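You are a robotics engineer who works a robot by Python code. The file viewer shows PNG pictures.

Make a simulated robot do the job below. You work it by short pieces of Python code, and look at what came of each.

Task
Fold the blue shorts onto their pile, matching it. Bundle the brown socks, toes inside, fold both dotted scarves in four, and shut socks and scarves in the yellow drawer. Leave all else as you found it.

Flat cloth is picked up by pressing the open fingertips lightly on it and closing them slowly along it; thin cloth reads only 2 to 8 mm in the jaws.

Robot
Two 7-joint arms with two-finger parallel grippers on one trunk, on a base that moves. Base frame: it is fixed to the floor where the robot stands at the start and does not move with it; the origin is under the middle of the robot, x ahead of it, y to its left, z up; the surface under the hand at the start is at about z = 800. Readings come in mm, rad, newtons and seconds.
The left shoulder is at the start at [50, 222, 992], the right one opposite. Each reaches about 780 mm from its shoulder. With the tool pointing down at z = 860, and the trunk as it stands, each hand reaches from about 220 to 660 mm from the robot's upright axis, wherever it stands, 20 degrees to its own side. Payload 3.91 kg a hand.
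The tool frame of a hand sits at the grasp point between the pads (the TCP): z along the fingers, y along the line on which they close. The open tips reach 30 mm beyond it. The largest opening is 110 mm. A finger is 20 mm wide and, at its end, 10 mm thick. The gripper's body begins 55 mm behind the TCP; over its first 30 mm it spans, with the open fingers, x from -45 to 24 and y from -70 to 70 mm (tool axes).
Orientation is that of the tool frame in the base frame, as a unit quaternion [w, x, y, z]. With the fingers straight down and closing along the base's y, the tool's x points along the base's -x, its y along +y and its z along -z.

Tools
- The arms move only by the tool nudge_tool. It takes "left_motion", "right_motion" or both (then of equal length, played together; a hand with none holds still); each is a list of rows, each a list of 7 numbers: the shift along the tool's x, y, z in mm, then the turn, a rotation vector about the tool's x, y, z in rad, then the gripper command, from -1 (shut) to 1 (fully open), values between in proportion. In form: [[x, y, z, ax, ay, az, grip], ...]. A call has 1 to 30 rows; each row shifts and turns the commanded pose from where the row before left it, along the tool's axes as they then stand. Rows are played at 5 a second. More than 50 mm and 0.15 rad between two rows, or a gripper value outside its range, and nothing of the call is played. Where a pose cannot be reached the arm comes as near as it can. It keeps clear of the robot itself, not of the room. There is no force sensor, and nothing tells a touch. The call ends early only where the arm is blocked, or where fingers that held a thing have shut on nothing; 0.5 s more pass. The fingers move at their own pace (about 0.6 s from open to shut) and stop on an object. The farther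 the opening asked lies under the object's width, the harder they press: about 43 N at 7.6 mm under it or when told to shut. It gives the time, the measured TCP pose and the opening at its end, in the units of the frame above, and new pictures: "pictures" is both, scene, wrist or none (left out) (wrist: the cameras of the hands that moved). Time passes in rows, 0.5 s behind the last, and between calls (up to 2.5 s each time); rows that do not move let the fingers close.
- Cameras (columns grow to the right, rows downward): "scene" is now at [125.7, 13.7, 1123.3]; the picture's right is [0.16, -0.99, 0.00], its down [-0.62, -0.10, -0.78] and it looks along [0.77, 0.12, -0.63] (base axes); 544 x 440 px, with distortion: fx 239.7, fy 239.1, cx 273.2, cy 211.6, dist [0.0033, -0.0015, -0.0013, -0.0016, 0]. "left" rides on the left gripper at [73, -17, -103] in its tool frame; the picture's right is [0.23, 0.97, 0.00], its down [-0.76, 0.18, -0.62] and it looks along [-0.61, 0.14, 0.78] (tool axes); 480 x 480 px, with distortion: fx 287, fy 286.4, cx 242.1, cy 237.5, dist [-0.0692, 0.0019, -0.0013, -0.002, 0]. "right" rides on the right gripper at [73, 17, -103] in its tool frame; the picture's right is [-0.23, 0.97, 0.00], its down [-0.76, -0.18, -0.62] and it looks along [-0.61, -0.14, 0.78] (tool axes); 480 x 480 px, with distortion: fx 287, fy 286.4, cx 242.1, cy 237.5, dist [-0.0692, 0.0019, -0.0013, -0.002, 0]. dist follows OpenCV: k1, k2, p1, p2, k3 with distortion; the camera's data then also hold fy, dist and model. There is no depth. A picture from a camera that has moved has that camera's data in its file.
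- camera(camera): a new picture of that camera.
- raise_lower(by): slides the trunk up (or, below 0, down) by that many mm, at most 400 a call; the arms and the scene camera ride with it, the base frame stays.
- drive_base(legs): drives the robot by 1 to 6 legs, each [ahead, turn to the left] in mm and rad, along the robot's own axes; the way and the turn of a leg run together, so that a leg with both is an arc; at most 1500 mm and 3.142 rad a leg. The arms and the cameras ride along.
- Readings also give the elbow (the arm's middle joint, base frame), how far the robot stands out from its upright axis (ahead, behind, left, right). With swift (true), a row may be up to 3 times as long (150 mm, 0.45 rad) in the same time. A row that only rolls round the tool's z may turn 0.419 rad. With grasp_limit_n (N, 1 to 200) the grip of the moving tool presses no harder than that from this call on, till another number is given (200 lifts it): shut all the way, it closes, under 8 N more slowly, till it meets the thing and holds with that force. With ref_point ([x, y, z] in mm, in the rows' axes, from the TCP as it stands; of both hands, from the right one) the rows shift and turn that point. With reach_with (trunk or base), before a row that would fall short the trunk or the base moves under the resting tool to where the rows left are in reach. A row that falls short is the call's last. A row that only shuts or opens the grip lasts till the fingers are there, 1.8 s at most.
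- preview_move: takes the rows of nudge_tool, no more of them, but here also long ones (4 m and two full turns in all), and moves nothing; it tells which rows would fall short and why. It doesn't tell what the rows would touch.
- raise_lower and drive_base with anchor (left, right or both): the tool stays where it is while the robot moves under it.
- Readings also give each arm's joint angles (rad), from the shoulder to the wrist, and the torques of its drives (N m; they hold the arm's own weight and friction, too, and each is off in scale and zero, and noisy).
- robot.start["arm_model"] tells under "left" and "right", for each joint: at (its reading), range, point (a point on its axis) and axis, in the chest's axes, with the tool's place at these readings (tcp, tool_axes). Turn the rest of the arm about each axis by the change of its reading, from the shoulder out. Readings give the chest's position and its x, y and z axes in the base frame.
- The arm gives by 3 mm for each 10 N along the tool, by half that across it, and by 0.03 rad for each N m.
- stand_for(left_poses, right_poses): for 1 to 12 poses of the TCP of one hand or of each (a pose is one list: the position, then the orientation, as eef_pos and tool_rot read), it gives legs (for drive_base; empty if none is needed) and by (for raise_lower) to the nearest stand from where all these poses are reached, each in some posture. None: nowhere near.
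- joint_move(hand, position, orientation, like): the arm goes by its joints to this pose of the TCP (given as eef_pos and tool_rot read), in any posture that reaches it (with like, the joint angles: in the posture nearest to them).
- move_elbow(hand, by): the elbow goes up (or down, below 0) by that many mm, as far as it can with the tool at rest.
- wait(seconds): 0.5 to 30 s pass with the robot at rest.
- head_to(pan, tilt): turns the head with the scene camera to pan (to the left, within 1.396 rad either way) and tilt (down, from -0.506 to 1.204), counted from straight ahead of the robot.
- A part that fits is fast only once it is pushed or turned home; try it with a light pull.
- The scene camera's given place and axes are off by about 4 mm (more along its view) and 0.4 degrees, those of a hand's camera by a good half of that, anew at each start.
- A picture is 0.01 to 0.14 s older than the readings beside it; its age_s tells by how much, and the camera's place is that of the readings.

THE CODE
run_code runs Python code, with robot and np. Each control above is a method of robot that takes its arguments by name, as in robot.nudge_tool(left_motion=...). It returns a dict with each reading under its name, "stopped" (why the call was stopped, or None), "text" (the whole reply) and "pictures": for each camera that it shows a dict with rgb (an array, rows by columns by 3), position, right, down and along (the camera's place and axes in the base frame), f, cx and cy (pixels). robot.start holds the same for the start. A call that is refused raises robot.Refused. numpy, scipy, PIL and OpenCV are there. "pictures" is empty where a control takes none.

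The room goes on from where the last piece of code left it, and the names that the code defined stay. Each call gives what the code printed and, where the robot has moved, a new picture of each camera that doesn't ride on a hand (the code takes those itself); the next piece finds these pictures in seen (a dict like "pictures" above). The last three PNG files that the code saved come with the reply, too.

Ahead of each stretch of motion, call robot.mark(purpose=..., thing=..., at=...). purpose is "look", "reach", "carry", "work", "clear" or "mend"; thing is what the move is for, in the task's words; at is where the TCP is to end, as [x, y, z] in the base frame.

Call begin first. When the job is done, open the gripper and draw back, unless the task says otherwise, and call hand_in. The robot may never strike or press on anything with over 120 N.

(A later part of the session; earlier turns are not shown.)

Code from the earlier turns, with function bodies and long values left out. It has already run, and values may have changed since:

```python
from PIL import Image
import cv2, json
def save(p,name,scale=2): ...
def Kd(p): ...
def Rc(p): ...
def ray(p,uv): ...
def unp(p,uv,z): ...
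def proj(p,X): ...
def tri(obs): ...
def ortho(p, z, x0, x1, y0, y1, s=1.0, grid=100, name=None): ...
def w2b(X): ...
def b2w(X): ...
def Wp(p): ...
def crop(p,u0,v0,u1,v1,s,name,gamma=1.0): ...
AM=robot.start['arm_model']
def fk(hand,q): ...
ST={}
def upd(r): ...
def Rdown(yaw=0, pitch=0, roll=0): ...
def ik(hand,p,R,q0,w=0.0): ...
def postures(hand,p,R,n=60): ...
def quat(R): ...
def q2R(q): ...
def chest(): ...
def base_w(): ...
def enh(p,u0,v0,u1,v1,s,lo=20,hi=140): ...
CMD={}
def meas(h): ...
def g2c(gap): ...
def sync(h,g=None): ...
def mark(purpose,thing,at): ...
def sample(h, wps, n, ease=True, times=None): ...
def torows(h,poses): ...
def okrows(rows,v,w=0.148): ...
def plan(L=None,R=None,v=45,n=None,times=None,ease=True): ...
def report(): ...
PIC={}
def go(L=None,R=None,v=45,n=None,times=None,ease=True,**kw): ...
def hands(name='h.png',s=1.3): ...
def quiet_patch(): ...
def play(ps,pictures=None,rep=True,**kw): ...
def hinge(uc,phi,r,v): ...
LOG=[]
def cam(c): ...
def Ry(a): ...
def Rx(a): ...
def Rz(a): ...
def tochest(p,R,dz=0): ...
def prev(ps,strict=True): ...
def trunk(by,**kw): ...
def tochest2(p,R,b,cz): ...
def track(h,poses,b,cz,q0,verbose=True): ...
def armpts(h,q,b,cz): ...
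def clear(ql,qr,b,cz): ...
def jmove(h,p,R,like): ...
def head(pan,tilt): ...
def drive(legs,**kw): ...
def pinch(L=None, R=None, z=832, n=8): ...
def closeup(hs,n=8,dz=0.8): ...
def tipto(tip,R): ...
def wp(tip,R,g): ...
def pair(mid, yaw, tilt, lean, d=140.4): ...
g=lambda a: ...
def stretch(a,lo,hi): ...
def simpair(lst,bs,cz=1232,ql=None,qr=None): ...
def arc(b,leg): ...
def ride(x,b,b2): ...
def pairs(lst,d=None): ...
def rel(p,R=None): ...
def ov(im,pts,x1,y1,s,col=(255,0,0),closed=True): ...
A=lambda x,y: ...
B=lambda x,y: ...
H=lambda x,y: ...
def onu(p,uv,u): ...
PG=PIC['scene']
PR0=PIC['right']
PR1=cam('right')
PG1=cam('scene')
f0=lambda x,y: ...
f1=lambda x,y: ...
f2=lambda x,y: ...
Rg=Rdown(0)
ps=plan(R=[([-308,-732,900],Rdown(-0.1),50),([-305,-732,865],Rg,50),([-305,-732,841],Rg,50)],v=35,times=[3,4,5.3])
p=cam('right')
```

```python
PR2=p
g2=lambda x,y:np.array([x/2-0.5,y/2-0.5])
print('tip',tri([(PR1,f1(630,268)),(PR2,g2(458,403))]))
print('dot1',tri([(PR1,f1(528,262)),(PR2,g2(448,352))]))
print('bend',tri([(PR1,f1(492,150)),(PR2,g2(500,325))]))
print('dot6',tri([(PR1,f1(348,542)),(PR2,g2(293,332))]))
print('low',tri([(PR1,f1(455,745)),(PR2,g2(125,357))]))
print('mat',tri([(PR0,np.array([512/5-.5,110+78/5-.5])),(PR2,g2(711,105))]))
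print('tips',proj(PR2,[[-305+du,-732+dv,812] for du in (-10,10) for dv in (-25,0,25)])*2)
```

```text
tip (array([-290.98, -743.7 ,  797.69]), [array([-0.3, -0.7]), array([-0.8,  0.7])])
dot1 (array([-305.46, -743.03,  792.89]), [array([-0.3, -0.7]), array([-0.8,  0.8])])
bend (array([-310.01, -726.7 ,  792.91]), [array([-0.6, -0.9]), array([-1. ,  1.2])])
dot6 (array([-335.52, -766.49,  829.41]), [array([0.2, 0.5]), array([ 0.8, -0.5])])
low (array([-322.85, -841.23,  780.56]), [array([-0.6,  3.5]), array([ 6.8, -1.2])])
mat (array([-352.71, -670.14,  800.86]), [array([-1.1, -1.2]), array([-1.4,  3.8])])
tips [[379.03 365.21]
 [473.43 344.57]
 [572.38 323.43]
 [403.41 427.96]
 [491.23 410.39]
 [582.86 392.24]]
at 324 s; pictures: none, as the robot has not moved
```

```python
for nm,a,b,c in [('tip',(672,348),(630,268),(458,403)),('dot1',(598,290),(528,262),(448,352)),('bend',(612,190),(492,150),(500,325)),('dot6',(253,435),(348,542),(293,332)),('dot2',(512,178),(410,186),(482,285))]:
    print(nm,tri([(PR0,f0(*a)),(PR1,f1(*b)),(PR2,g2(*c))]), tri([(PR0,f0(*a)),(PR2,g2(*c))])[0])
print(PR0['position'],PR1['position'],PR2['position'])
crop(PR2,170,120,330,240,7,'a.png',0.7)
```

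```text
tip (array([-296.56, -740.53,  810.82]), [array([ 2.3, -0.2]), array([-4.7,  2.1]), array([1.2, 3.7])]) [-299.02 -740.88  811.84]
dot1 (array([-309.98, -739.86,  806.75]), [array([ 2. , -0.5]), array([-4.2,  2.2]), array([1.2, 3.9])]) [-312.16 -740.27  807.79]
bend (array([-313.77, -724.88,  804.42]), [array([2., 0.]), array([-4.1,  1.8]), array([1.3, 3.1])]) [-315.78 -725.24  805.36]
dot6 (array([-338.82, -759.84,  844.33]), [array([ 2.5, -0.4]), array([-4.3,  2.6]), array([2.9, 4.4])]) [-340.91 -759.96  845.77]
dot2 (array([-326.07, -726.85,  809.26]), [array([ 2.2, -0.4]), array([-4.9,  2.1]), array([1.1, 5.2])]) [-328.4  -727.19  810.43]
[-279.69 -517.03 1101.6 ] [-327.98 -644.54 1056.1 ] [-376.82 -714.63  944.4 ]
at 324 s; pictures: a.png
```

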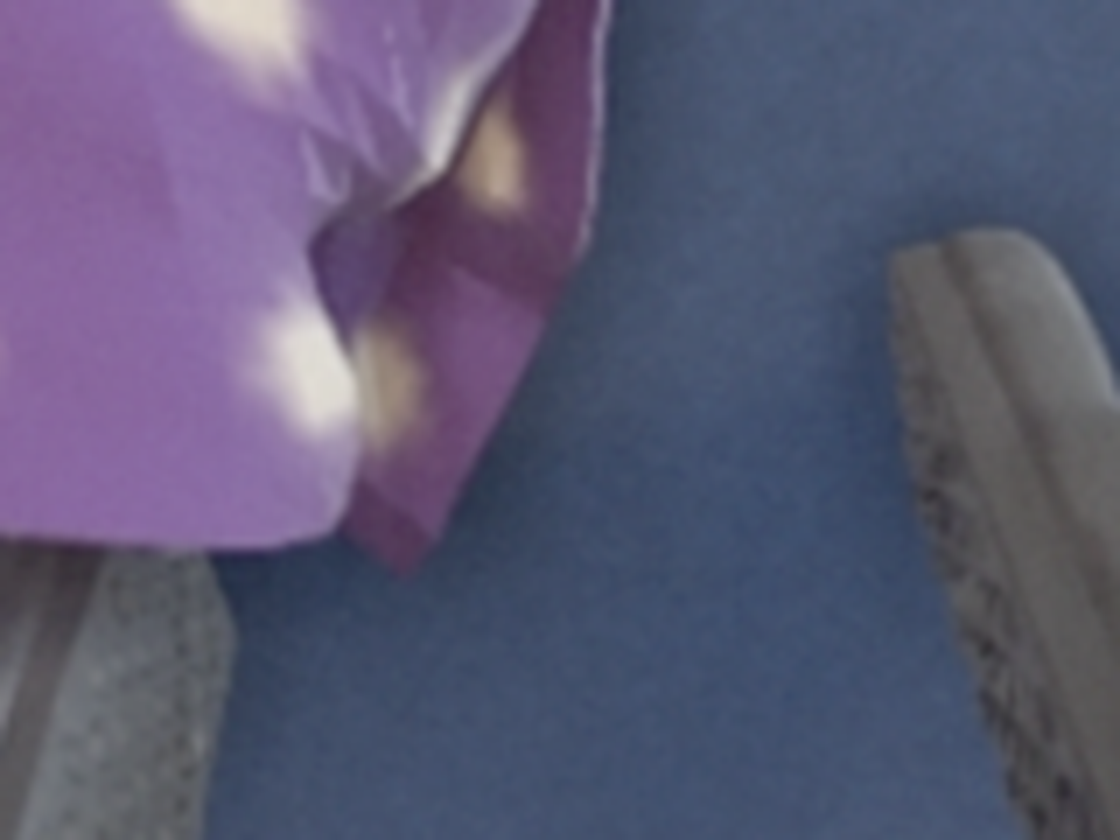

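```python
go(R=[([-309,-737,833.5],None,None)],n=3,rep=False); print(meas('right')[0])
closeup(['right'],n=5,dz=0)
mark('carry','dotted scarf (purple)',[-200,-640,1450])
go(R=[([-325,-745,960],Rdown(-0.3),None)],v=35)
p=cam('right'); crop(p,0,0,480,300,2,'a.png',0.9); crop(cam('scene'),220,80,420,250,5,'b.png',0.8)
```

```text
[-308.26 -736.47  835.  ]
left [ 267.3 -562.1  999.8] err [0.  1.4 0.4] rot err 0.003 gap 39.9 q [ 1.58  1.15 -1.72  2.13  1.49 -1.44  0.98] elb [ 491. -382. 1227.]
right [-308.2 -736.4  834.9] err [0.8 0.6 1.4] rot err 0.003 gap 1.8 q [ 1.    0.66 -1.22  1.02  1.2  -1.33 -1.23] elb [-384. -468. 1101.]
base [   4.25 -202.64   -1.55] chest z 1228.7 t 331.8
left [ 267.2 -562.2  999.8] err [-0.1  1.4  0.4] rot err 0.003 gap 39.9 q [ 1.57  1.15 -1.72  2.13  1.49 -1.44  0.98] elb [ 491. -383. 1227.]
right [-324.8 -743.8  961.5] err [0.2 1.2 1.5] rot err 0.006 gap 1.8 q [ 1.17  0.78 -1.15  1.2   1.26 -1.59 -0.91] elb [-412. -468. 1151.]
base [   4.25 -202.64   -1.55] chest z 1229.8 t 333.5
at 334 s; pictures: scene, a.png, b.png
```

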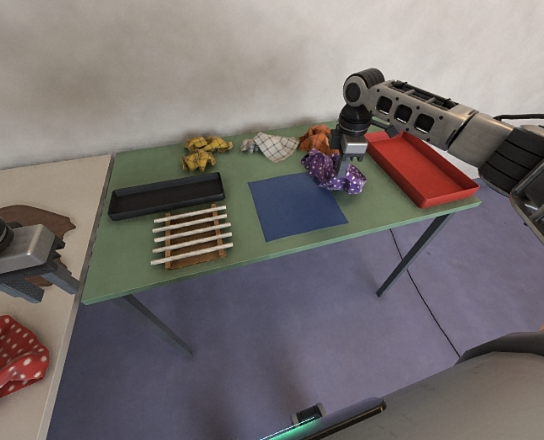

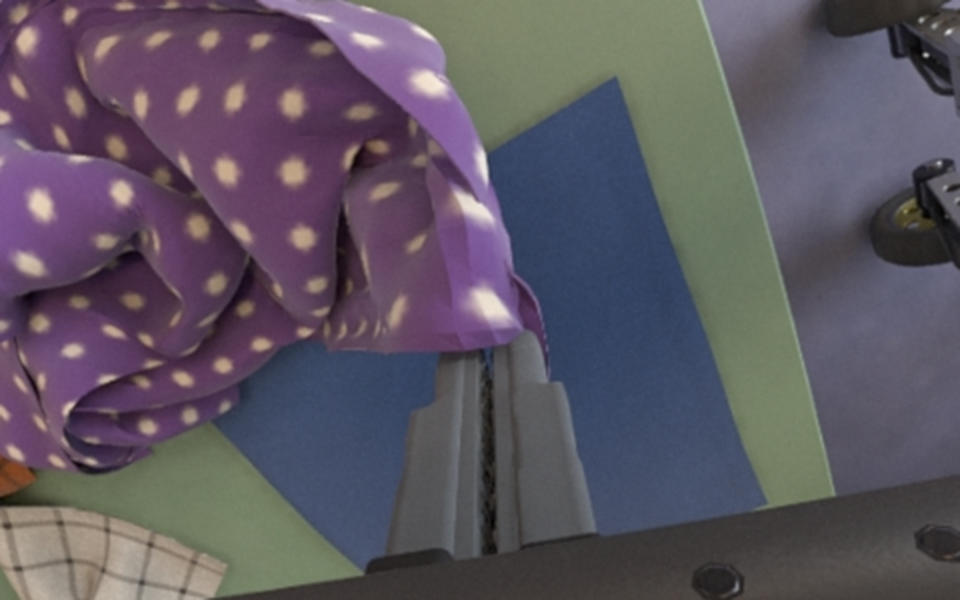

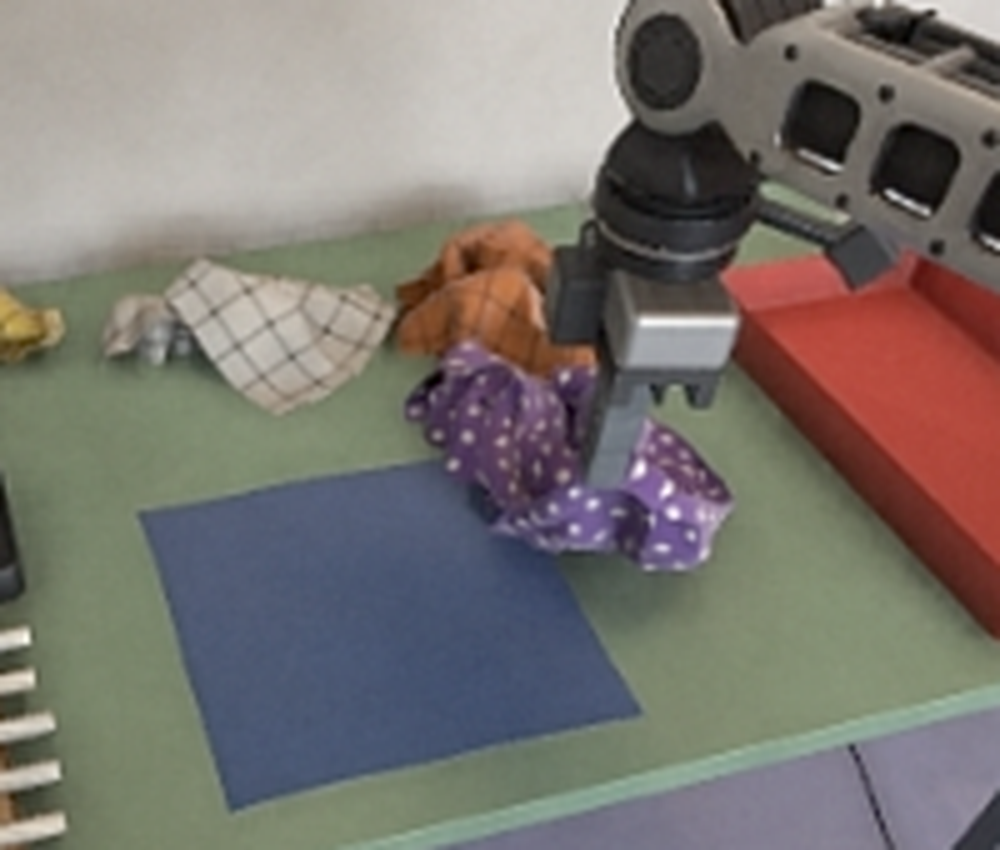

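```python
R1=Rdown(-0.9,0.35); R2=Rdown(-1.45,0.95)
wps=[([-330,-770,1120],R1,None),([-300,-740,1330],R2,None)]
track('right',[(np.array(w[0],float),w[1]) for w in wps],base_w(),1229,ST['right_joint angles'])
ps=plan(R=wps,v=40); prev(ps); play(ps)
save(cam('scene'),'b.png',2);p=cam('right'); crop(p,0,0,480,300,2,'a.png',0.9)
```

```text
right [-330. -770. 1120.] [ 1.33  0.89 -0.92  1.29  1.4  -1.63 -0.33] m 0.37 e 0.0 0.00 elb [-435. -458. 1194.] wr [-371. -719. 1298.]
right [-300. -740. 1330.] [ 1.49  0.97 -0.69  1.76  1.14 -1.57  0.47] m 0.44 e 0.0 0.00 elb [-452. -441. 1230.] wr [-319. -587. 1441.]
13 rows: every row is in reach
left [ 267.3 -562.1  999.8] err [0.  1.4 0.4] rot err 0.003 gap 39.9 q [ 1.58  1.15 -1.72  2.13  1.49 -1.45  0.98] elb [ 491. -382. 1226.]
right [-299.4 -738.4 1332.5] err [0.6 1.6 2.5] rot err 0.001 gap 1.8 q [ 1.55  0.98 -0.76  1.75  1.17 -1.54  0.49] elb [-456. -435. 1239.]
base [   4.25 -202.64   -1.55] chest z 1227.6 t 336.8
at 337 s; pictures: scene, b.png, a.png
```

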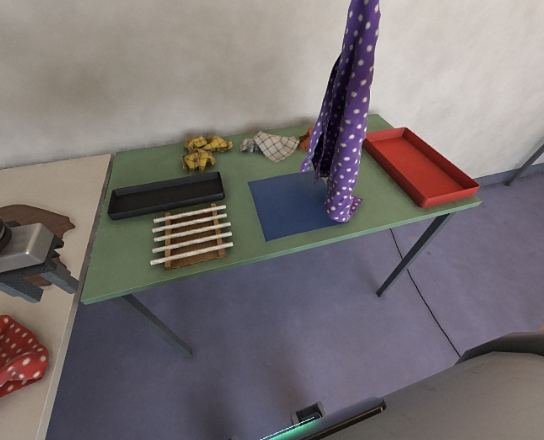

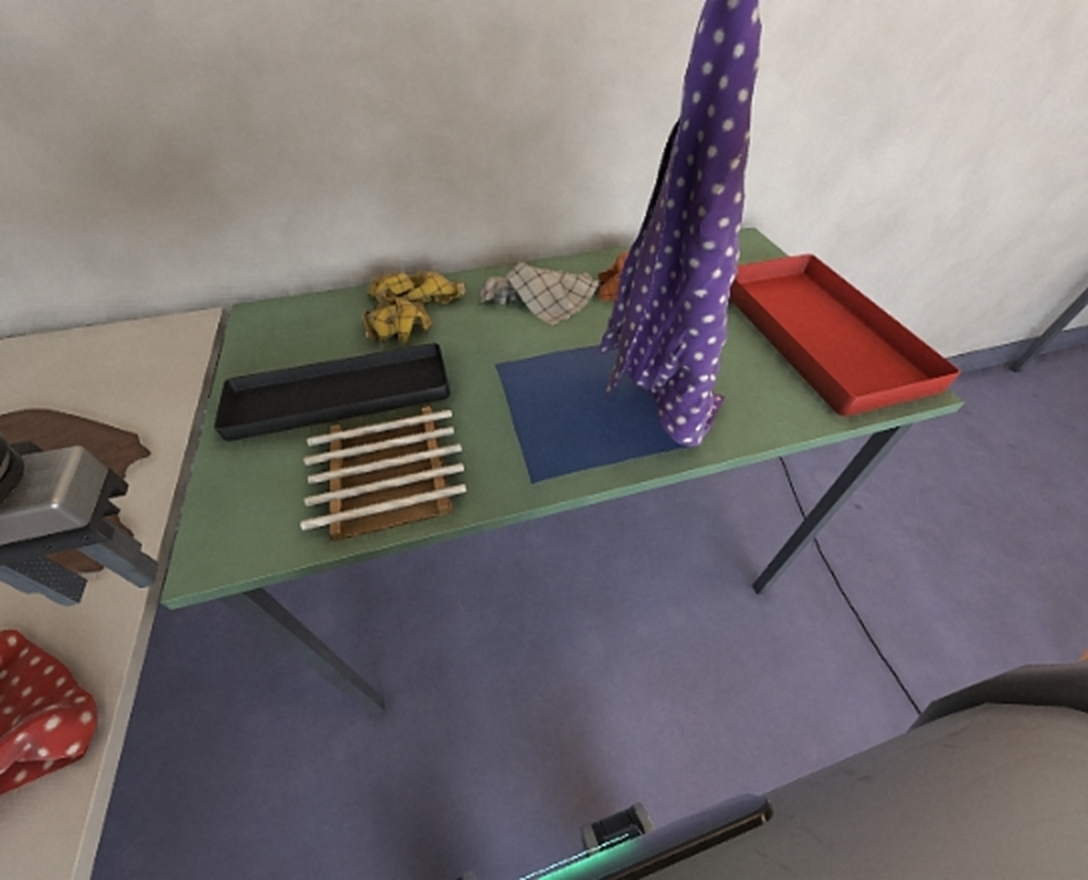

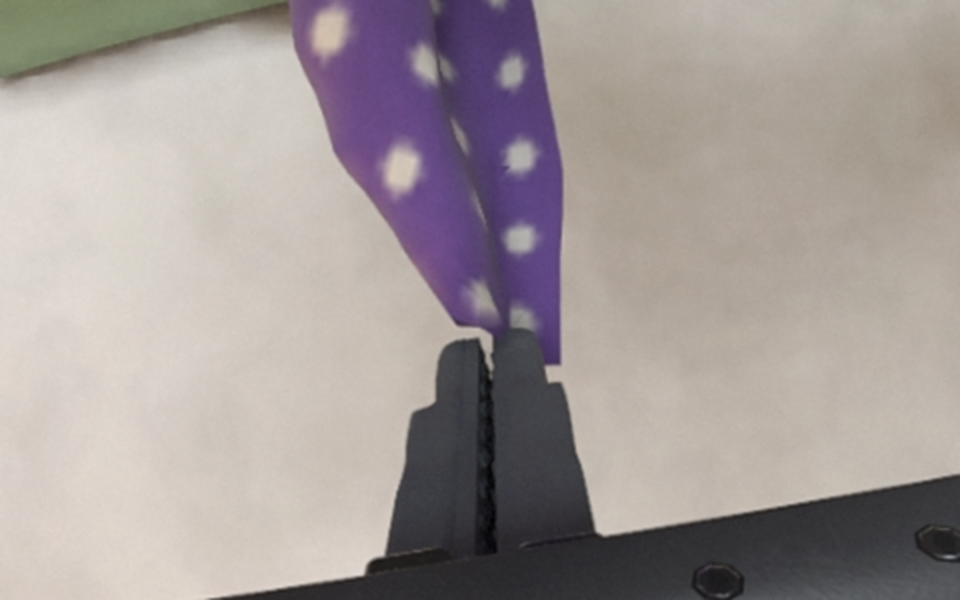

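```python
P3,R3=rel([410,-40,1500],Rdown(0.45,1.3))
P2,R2=rel([490,-230,1480],Rdown(0.25,1.2))
wps=[(P2,R2,None),(P3,R3,None)]
track('right',[(np.array(w[0],float),w[1]) for w in wps],base_w(),1229,ST['right_joint angles'])
mark('carry','dotted scarf (purple)',[575,-400,1500])
ps=plan(R=wps,v=40); prev(ps); play(ps)
save(cam('scene'),'b.png',2);p=cam('right'); crop(p,0,0,480,300,2,'a.png',0.9)
```

```text
right [-216. -697. 1480.] [ 1.85  0.77 -0.72  1.68  1.17 -1.61  0.52] m 0.40 e 0.0 0.00 elb [-409. -471. 1306.] wr [-263. -526. 1549.]
right [ -28. -613. 1500.] [ 1.99  0.4  -0.79  1.82  1.09 -1.65  0.87] m 0.36 e 0.0 0.00 elb [-316. -508. 1356.] wr [-111. -450. 1551.]
14 rows: every row is in reach
left [ 267.1 -562.2  999.8] err [-0.2  1.4  0.4] rot err 0.003 gap 39.9 q [ 1.58  1.15 -1.72  2.13  1.49 -1.44  0.98] elb [ 491. -383. 1227.]
right [ -27.4 -611.5 1500.9] err [0.2 1.9 0.9] rot err 0.004 gap 1.8 q [ 1.99  0.39 -0.79  1.82  1.09 -1.64  0.87] elb [-316. -506. 1357.]
base [   4.25 -202.64   -1.55] chest z 1228.9 t 340.9
at 342 s; pictures: scene, b.png, a.png
```

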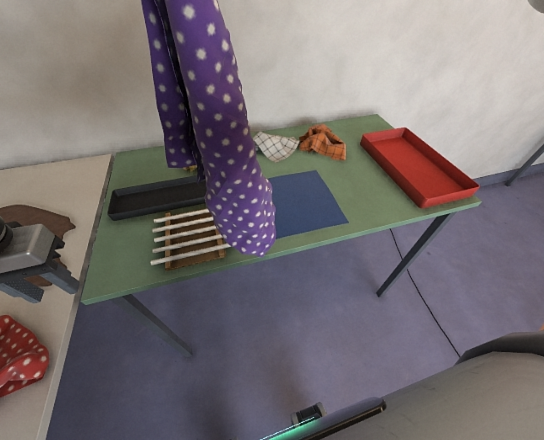

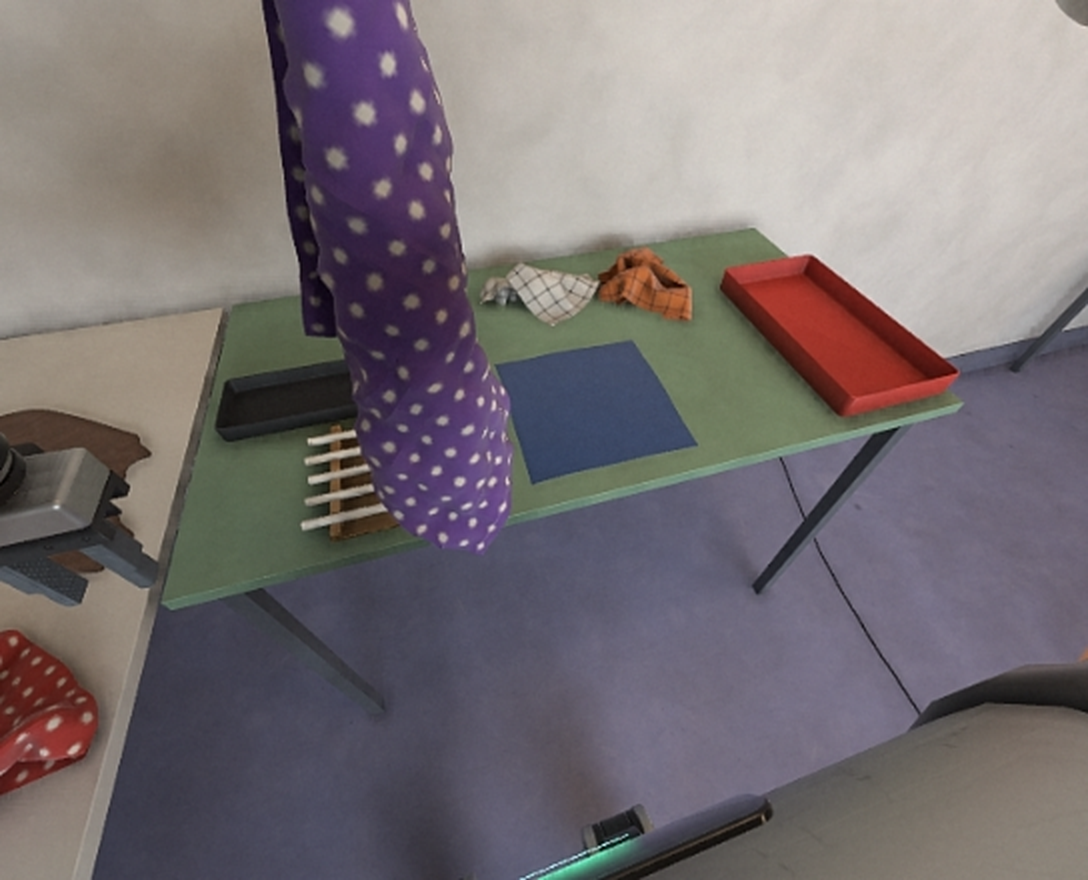

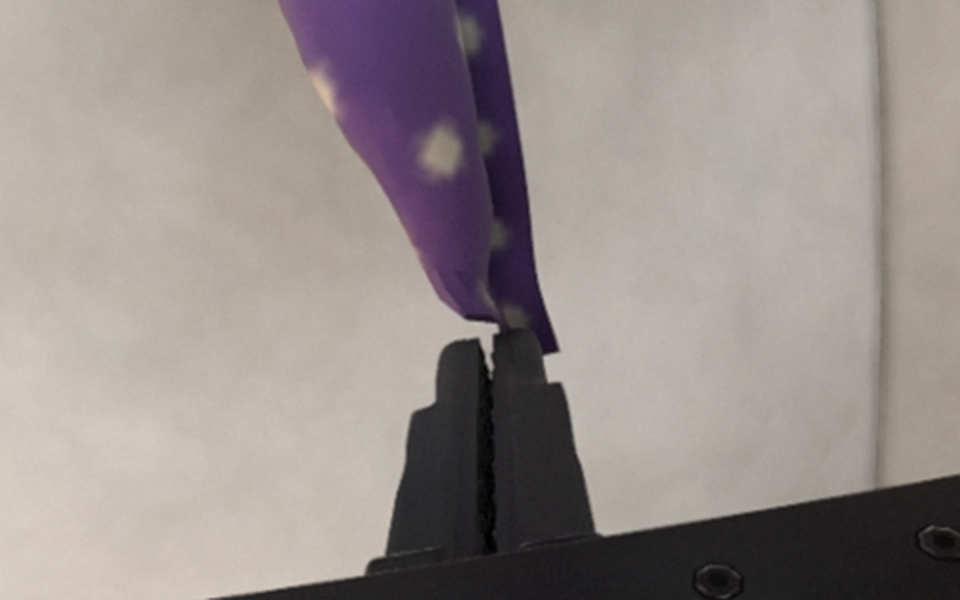

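```python
p=PIC['scene']
for uv in [(240,275),(160,167),(255,205)]:
    r_=ray(p,np.array(uv,float))[0]
    for vv in (-580,-630,-680):
        t=(vv-p['position'][1])/r_[1]; print(uv,(p['position']+t*r_).round())
print('rack',tri([(PG,np.array([151,263.])),(LOG[[i for i,(c,_) in enumerate(LOG) if c=='left'][-1]][1],np.array([191/1.3,256/1.3]))]))
hands('h.png')
```

```text
(240, 275) [ -16. -580.  841.]
(240, 275) [ -16. -630.  745.]
(240, 275) [ -15. -680.  649.]
(160, 167) [  48. -580. 1162.]
(160, 167) [  61. -630. 1127.]
(160, 167) [  74. -680. 1092.]
(255, 205) [ -64. -580. 1061.]
(255, 205) [ -73. -630. 1006.]
(255, 205) [ -81. -680.  952.]
rack (array([ 185.11, -678.73,  823.88]), [array([0.1, 0.8]), array([-0.3,  1.6])])
at 344 s; pictures: h.png
```

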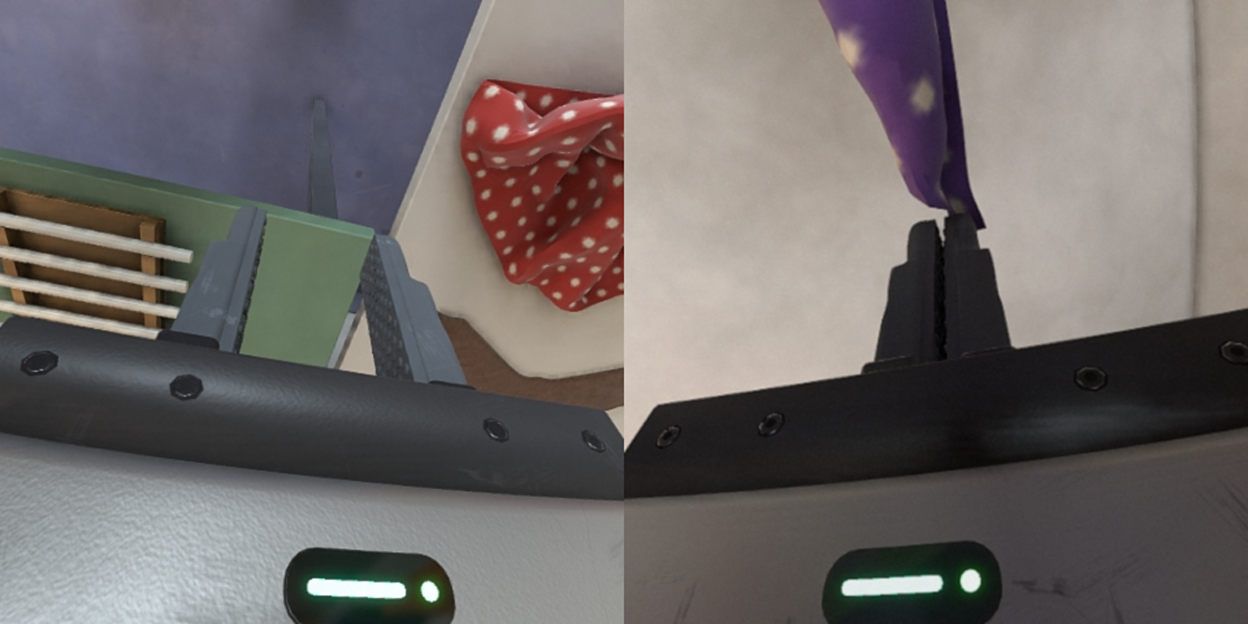

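```python
print(arc(base_w(),[252,1.55]))
drive([[252,1.55]])
save(PIC['scene'],'s.png',2); hands('h.png')
```

```text
[np.float64(166.6338711476492), np.float64(-362.00680899859003), np.float64(-0.001000000000000112)]
['cut short: leg 1'] None
left [ 535.7 -111.4  999.5] err [0. 0. 0.] rot err 0.000 gap 39.9 q [ 1.57  1.15 -1.72  2.13  1.49 -1.44  0.98] elb [ 363.  119. 1226.]
right [ 574.5 -408.1 1501. ] err [0. 0. 0.] rot err 0.000 gap 1.8 q [ 1.99  0.4  -0.79  1.82  1.09 -1.64  0.87] elb [ 459. -693. 1356.]
base [ 164.72 -363.02   -0.02] chest z 1228.9 t 351.3
at 352 s; pictures: scene, s.png, h.png
```

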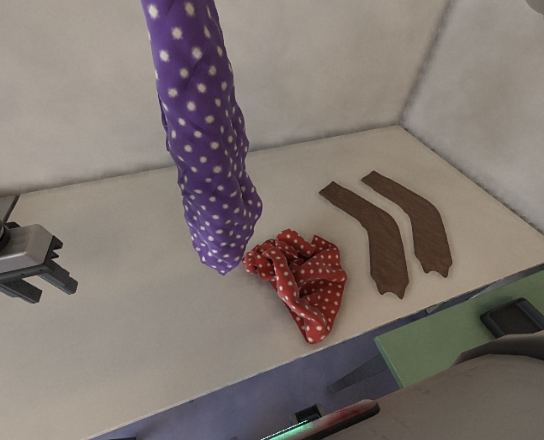

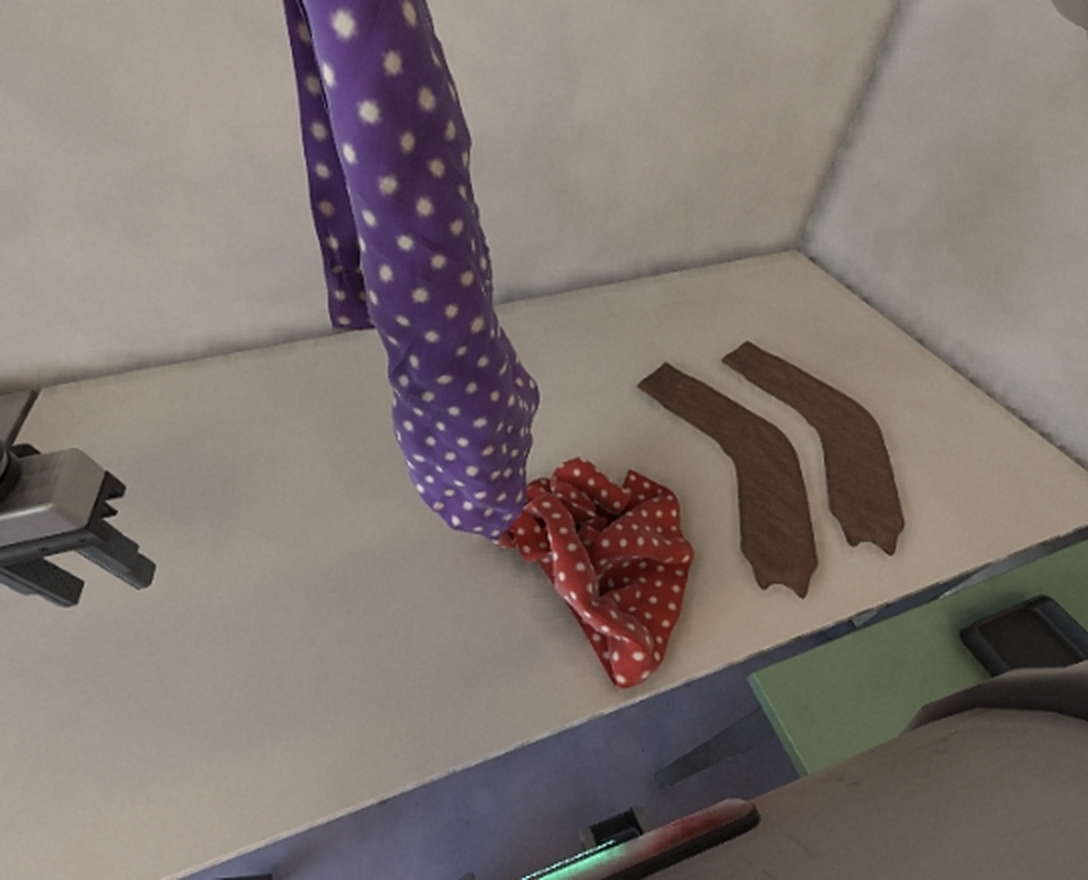

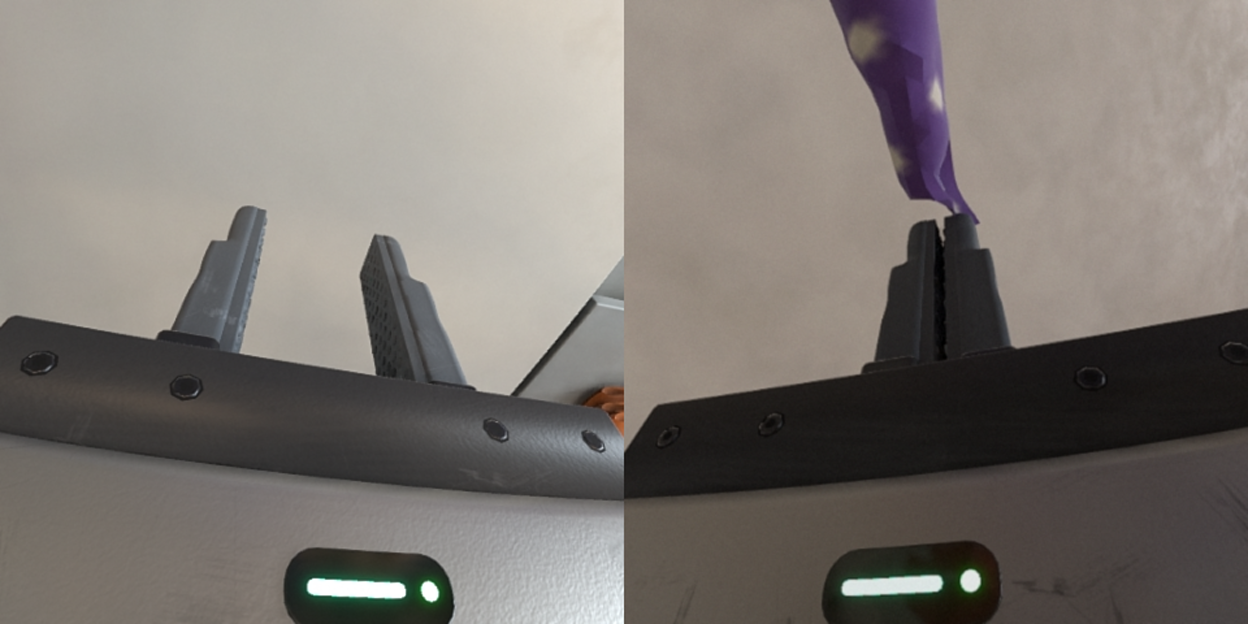

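```python
b=base_w()
for yaw,pit,P in [(-0.8,1.2,[530,-210,1100]),(-1.0,1.2,[570,-180,1100]),(-1.2,1.2,[600,-180,1100]),(-1.0,0.9,[590,-190,1120])]:
    track('left',[(np.array(P,float),Rdown(yaw,pit)),(np.array([610,-370,1100.]),Rdown(yaw,pit))],b,1229,ST['left_joint angles'])
print(AM['left']['range'])
p=cam('scene'); crop(p,110,0,300,290,4,'a.png',0.8)
```

```text
left [ 530. -210. 1100.] [ 1.49  1.54 -1.8   2.49  0.84 -0.2   0.55] m 0.02 e 4.7 0.08 elb [ 251.  155. 1222.] wr [ 422.  -71. 1166.]
left [ 610. -370. 1100.] [ 1.27  0.75 -1.49  2.23  0.34 -0.79  1.11] m 0.28 e 0.0 0.00 elb [ 443.   42. 1163.] wr [ 487. -243. 1169.]
left [ 570. -180. 1100.] [ 1.36  1.52 -1.59  2.27  2.18 -0.29 -0.82] m 0.25 e 0.1 0.01 elb [ 259.  154. 1221.] wr [ 474.  -32. 1170.]
left [ 610. -370. 1100.] [ 1.98  0.64 -2.27  2.16  2.84  0.4  -1.04] m 0.02 e 0.0 0.00 elb [ 454.   20. 1316.] wr [ 515. -221. 1169.]
left [ 600. -180. 1100.] [ 1.02  1.36 -1.17  2.01  2.42 -0.61 -1.13] m 0.44 e 0.1 0.00 elb [ 296.  144. 1194.] wr [ 536.  -15. 1169.]
left [ 610. -370. 1100.] [ 1.    0.76 -1.11  2.05  1.29 -0.59 -0.06] m 0.47 e 0.1 0.00 elb [ 418.   48. 1114.] wr [ 546. -205. 1169.]
left [ 590. -190. 1120.] [ 1.54  1.35 -1.5   2.2   1.74 -0.72 -0.19] m 0.31 e 0.0 0.00 elb [ 309.  142. 1228.] wr [ 509.  -65. 1238.]
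left [ 610. -370. 1100.] [ 1.43  0.71 -1.45  2.09  1.08 -0.83  0.53] m 0.42 e 0.0 0.00 elb [ 457.   34. 1198.] wr [ 530. -245. 1218.]
[[-1.15192, 2.96706], [-0.40143, 2.56563], [-2.56563, 2.56563], [0.03491, 2.51327], [-2.86234, 2.86234], [-2.00713, 2.00713], [-3.00197, 3.00197]]
at 355 s; pictures: a.png
```

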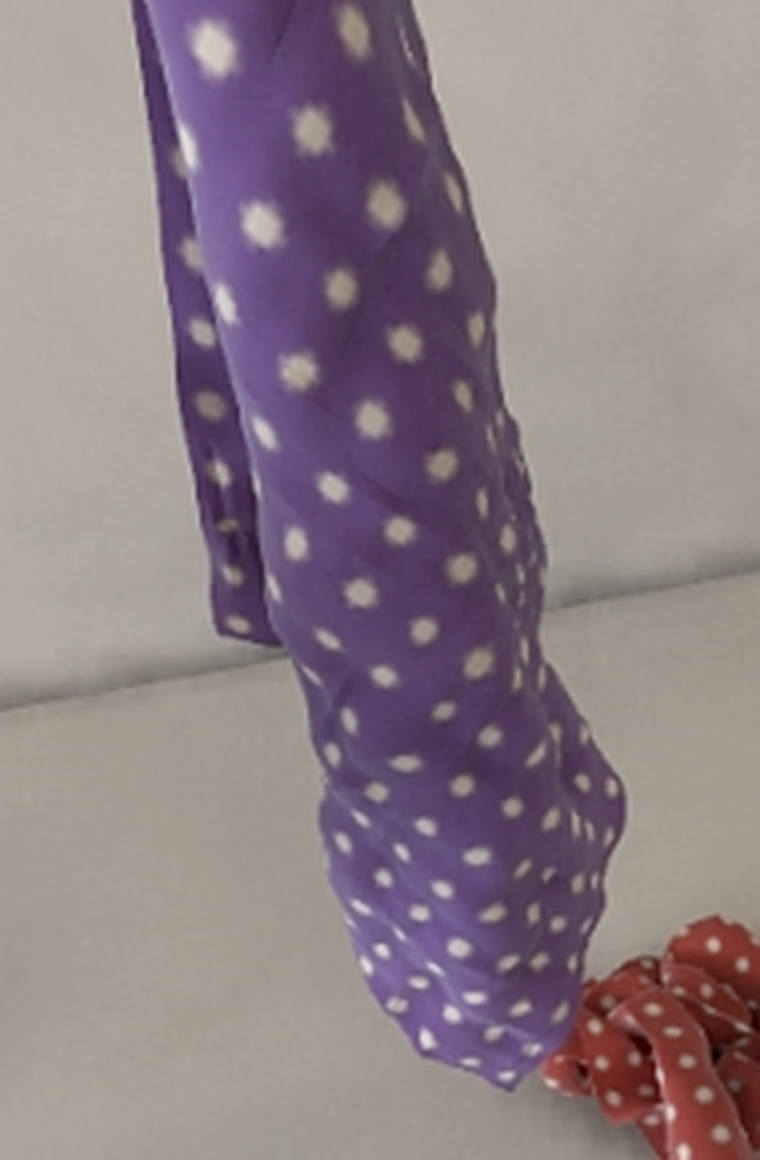

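```python
mark('reach','dotted scarf (purple)',[640,-340,1100])
RL=Rdown(-1.1,1.05)
ps=plan(L=[([610,-170,1115],RL,60)],v=40); prev(ps); play(ps)
PL=cam('left'); crop(PL,0,0,480,300,2,'a.png',0.8); PS=cam('scene'); crop(PS,60,0,300,290,3,'b.png',0.8)
```

```text
12 rows: every row is in reach
left [ 610.  -169.2 1115.2] err [0.  0.8 0.2] rot err 0.004 gap 59.8 q [ 1.41  1.38 -1.46  2.05  2.15 -0.63 -0.75] elb [ 300.  144. 1219.]
right [ 574.4 -408.1 1501.1] err [-0.1  0.1  0.1] rot err 0.000 gap 1.8 q [ 1.99  0.39 -0.79  1.82  1.09 -1.64  0.87] elb [ 459. -693. 1356.]
base [ 164.84 -363.1    -0.02] chest z 1228.9 t 357.7
at 358 s; pictures: scene, a.png, b.png
```

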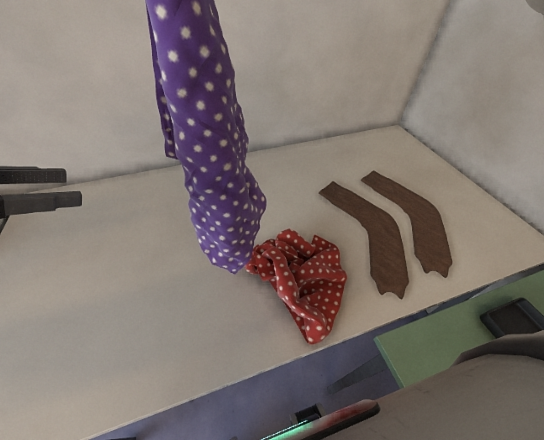

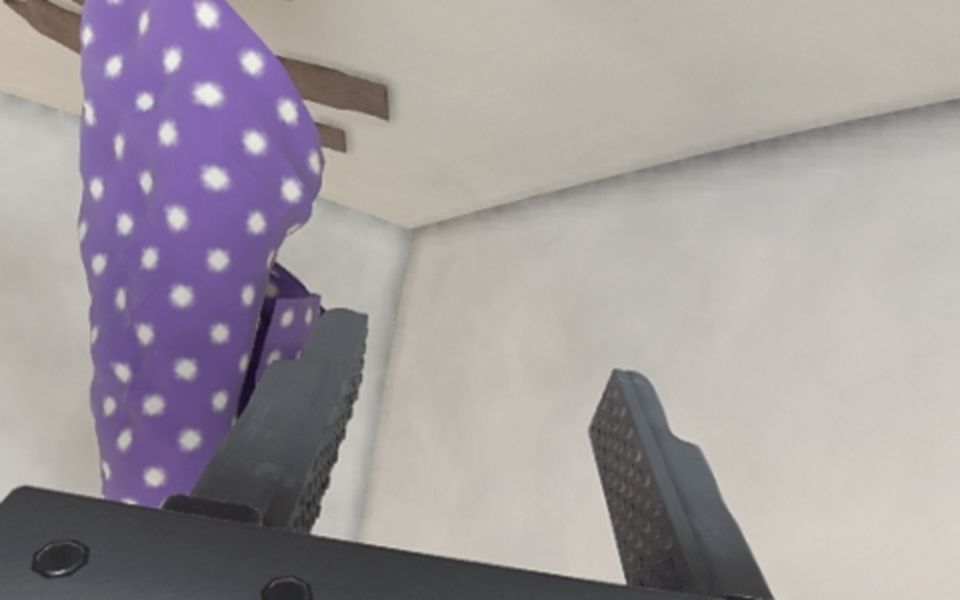

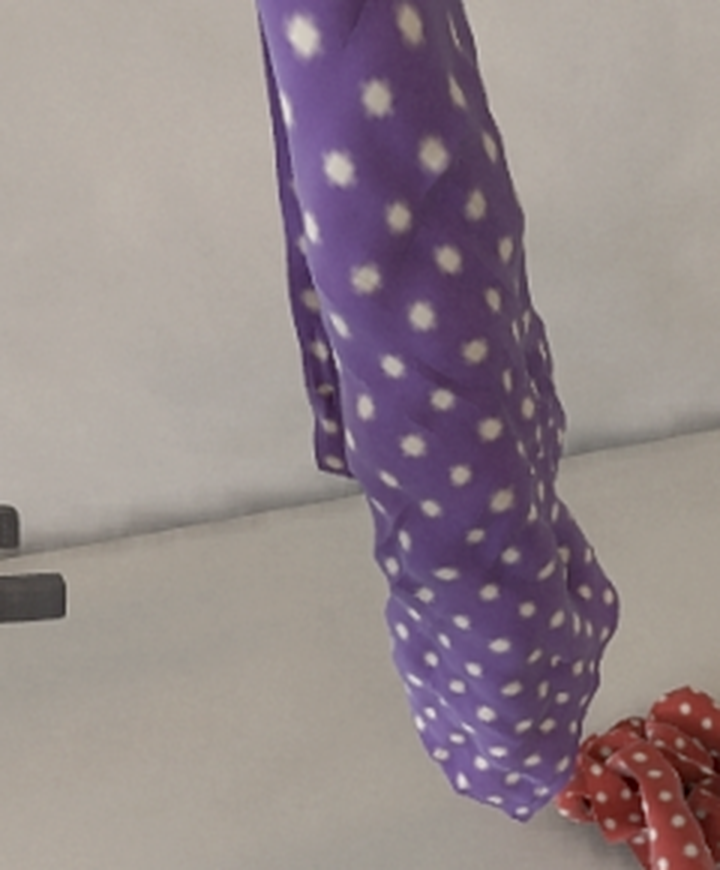

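```python
def rcrop(p,u0,v0,u1,v1,s,name,gamma=0.8):
    a=p['rgb'][v0:v1,u0:u1]; a=(255*(a/255.)**gamma).astype(np.uint8)
    im=Image.fromarray(a).resize(((u1-u0)*s,(v1-v0)*s),Image.LANCZOS); im.save(name)
PL=cam('left'); PS=cam('scene')
rcrop(PL,90,90,210,230,7,'a.png'); rcrop(PS,140,80,220,190,9,'b.png')
print(ST['time_s'])
```

```text
357.7
at 358 s; pictures: a.png, b.png
```

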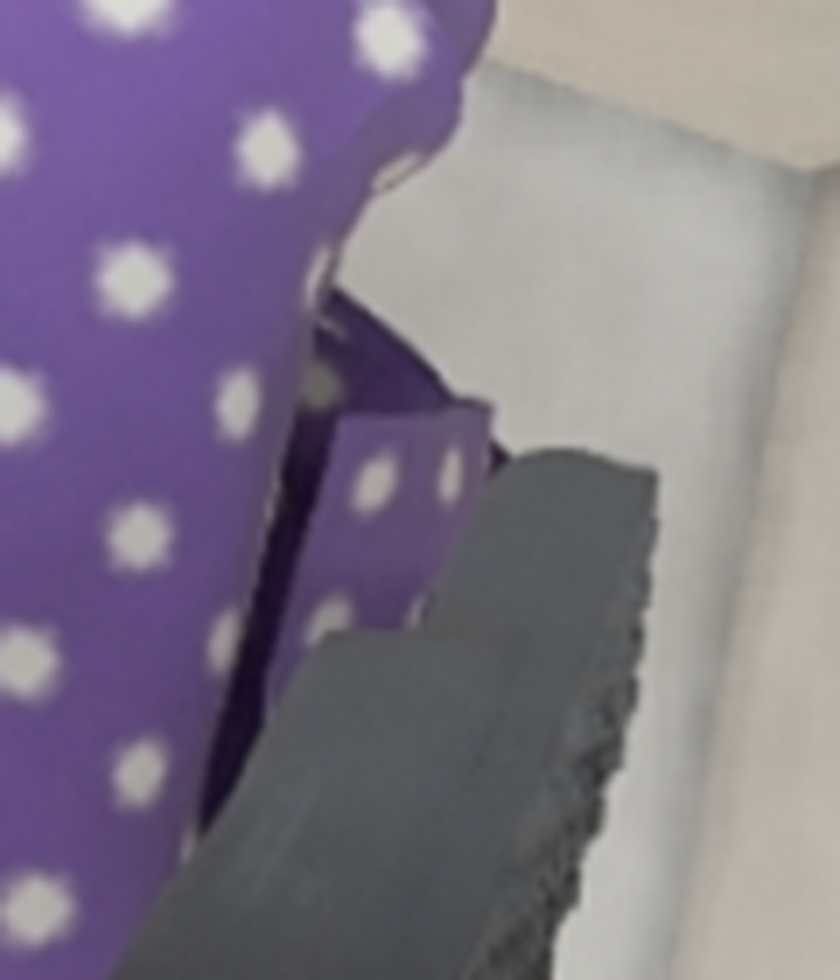

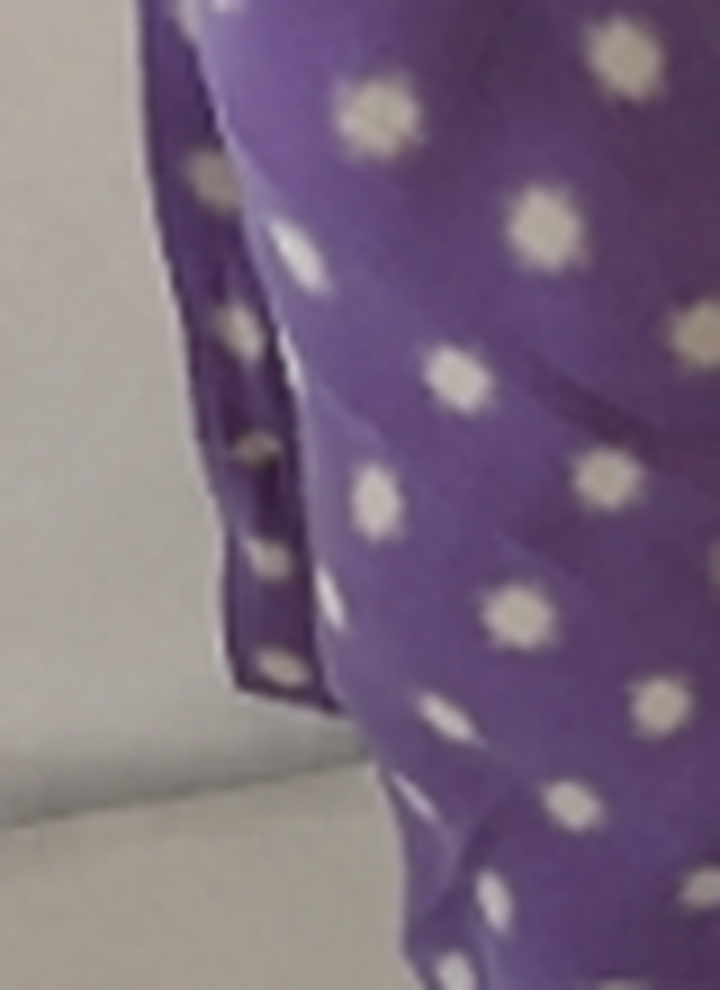

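```python
fl=lambda x,y:np.array([90+x/7-0.5,90+y/7-0.5]); fs=lambda x,y:np.array([140+x/9-0.5,80+y/9-0.5])
for nm,a,b in [('corner',(338,412),(236,688)),('alt',(492,402),(236,688)),('dot1',(375,483),(282,667)),('dot1b',(450,475),(282,667)),('dot2',(330,620),(268,558))]:
    print(nm,tri([(PL,fl(*a)),(PS,fs(*b))]))
print(tipto([0,0,0],CMD['right'][1]),CMD['right'][0])
save(PL,'a.png',2)
```

```text
corner (array([ 612.48, -329.13, 1101.68]), [array([12.2, 28.7]), array([ 5.9, 16.6])])
alt (array([ 629.16, -326.73, 1093.94]), [array([10.2, 25.5]), array([ 5.4, 14.4])])
dot1 (array([ 618.19, -337.51, 1105.33]), [array([ 9.8, 23.1]), array([ 5.4, 13.9])])
dot1b (array([ 626.7 , -336.38, 1101.25]), [array([ 9. , 21.8]), array([ 5.1, 12.9])])
dot2 (array([ 616.49, -343.04, 1125.51]), [array([ 9.5, 23.8]), array([ 6.7, 15.5])])
[-26.2  -12.26   7.97] [ 574.52 -408.14 1501.  ]
at 358 s; pictures: a.png
```

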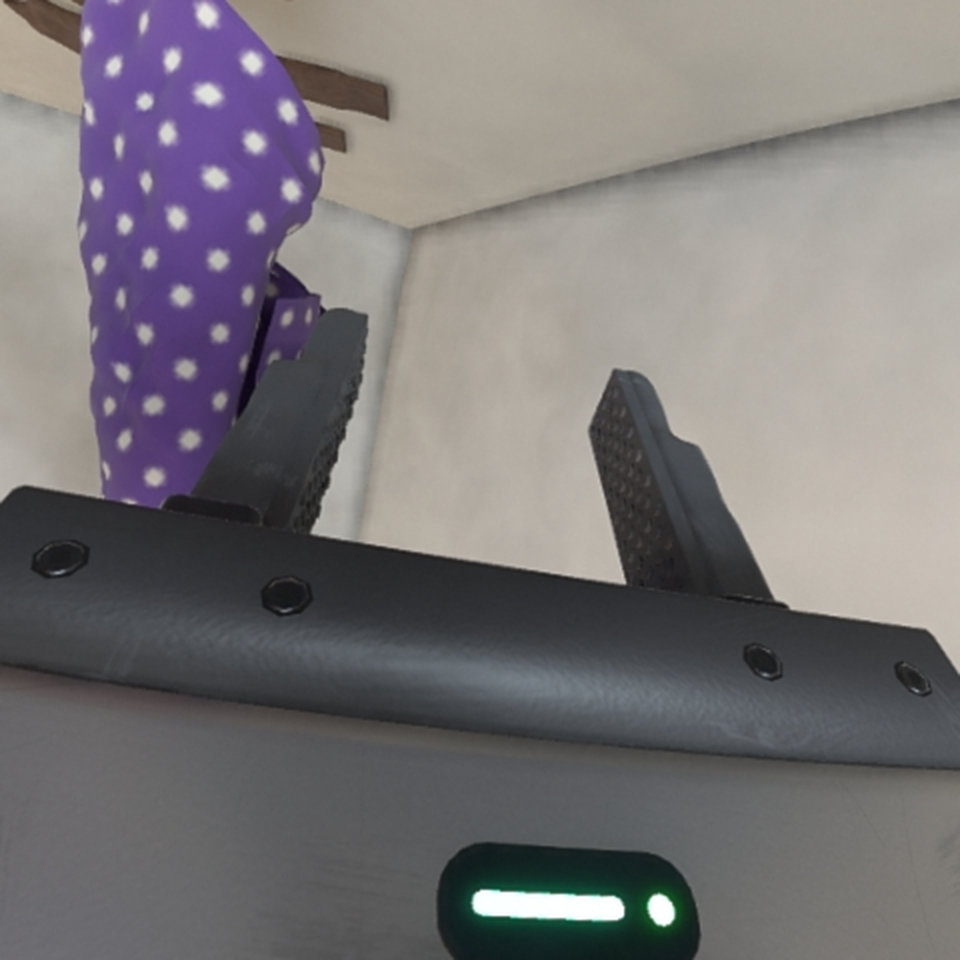

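```python
def epi(pa,uv,pb,ds,s=2,name='a.png',box=None):
    r_=ray(pa,np.array(uv,float))[0]; r_=r_/np.linalg.norm(r_); X=pa['position']+np.array(ds)[:,None]*r_
    q_=proj(pb,X); im=cv2.resize(pb['rgb'],None,fx=s,fy=s,interpolation=cv2.INTER_CUBIC)
    for x,w in zip(X,q_):
        c=tuple(((w+0.5)*s).astype(int)); cv2.circle(im,c,3,(255,255,0),-1); cv2.putText(im,'%d,%d,%d'%tuple(x),(c[0]+6,c[1]),0,0.4,(255,255,0),1)
    if box: im=im[box[1]*s:box[3]*s,box[0]*s:box[2]*s]
    Image.fromarray(im).save(name)
epi(PS,fs(236,688),PL,np.arange(330,520,25),s=3,name='a.png',box=(0,0,330,320))
epi(PL,fl(338,412),PS,np.arange(180,420,30),s=3,name='b.png',box=(60,0,330,300))
```

```text
at 358 s; pictures: a.png, b.png
```

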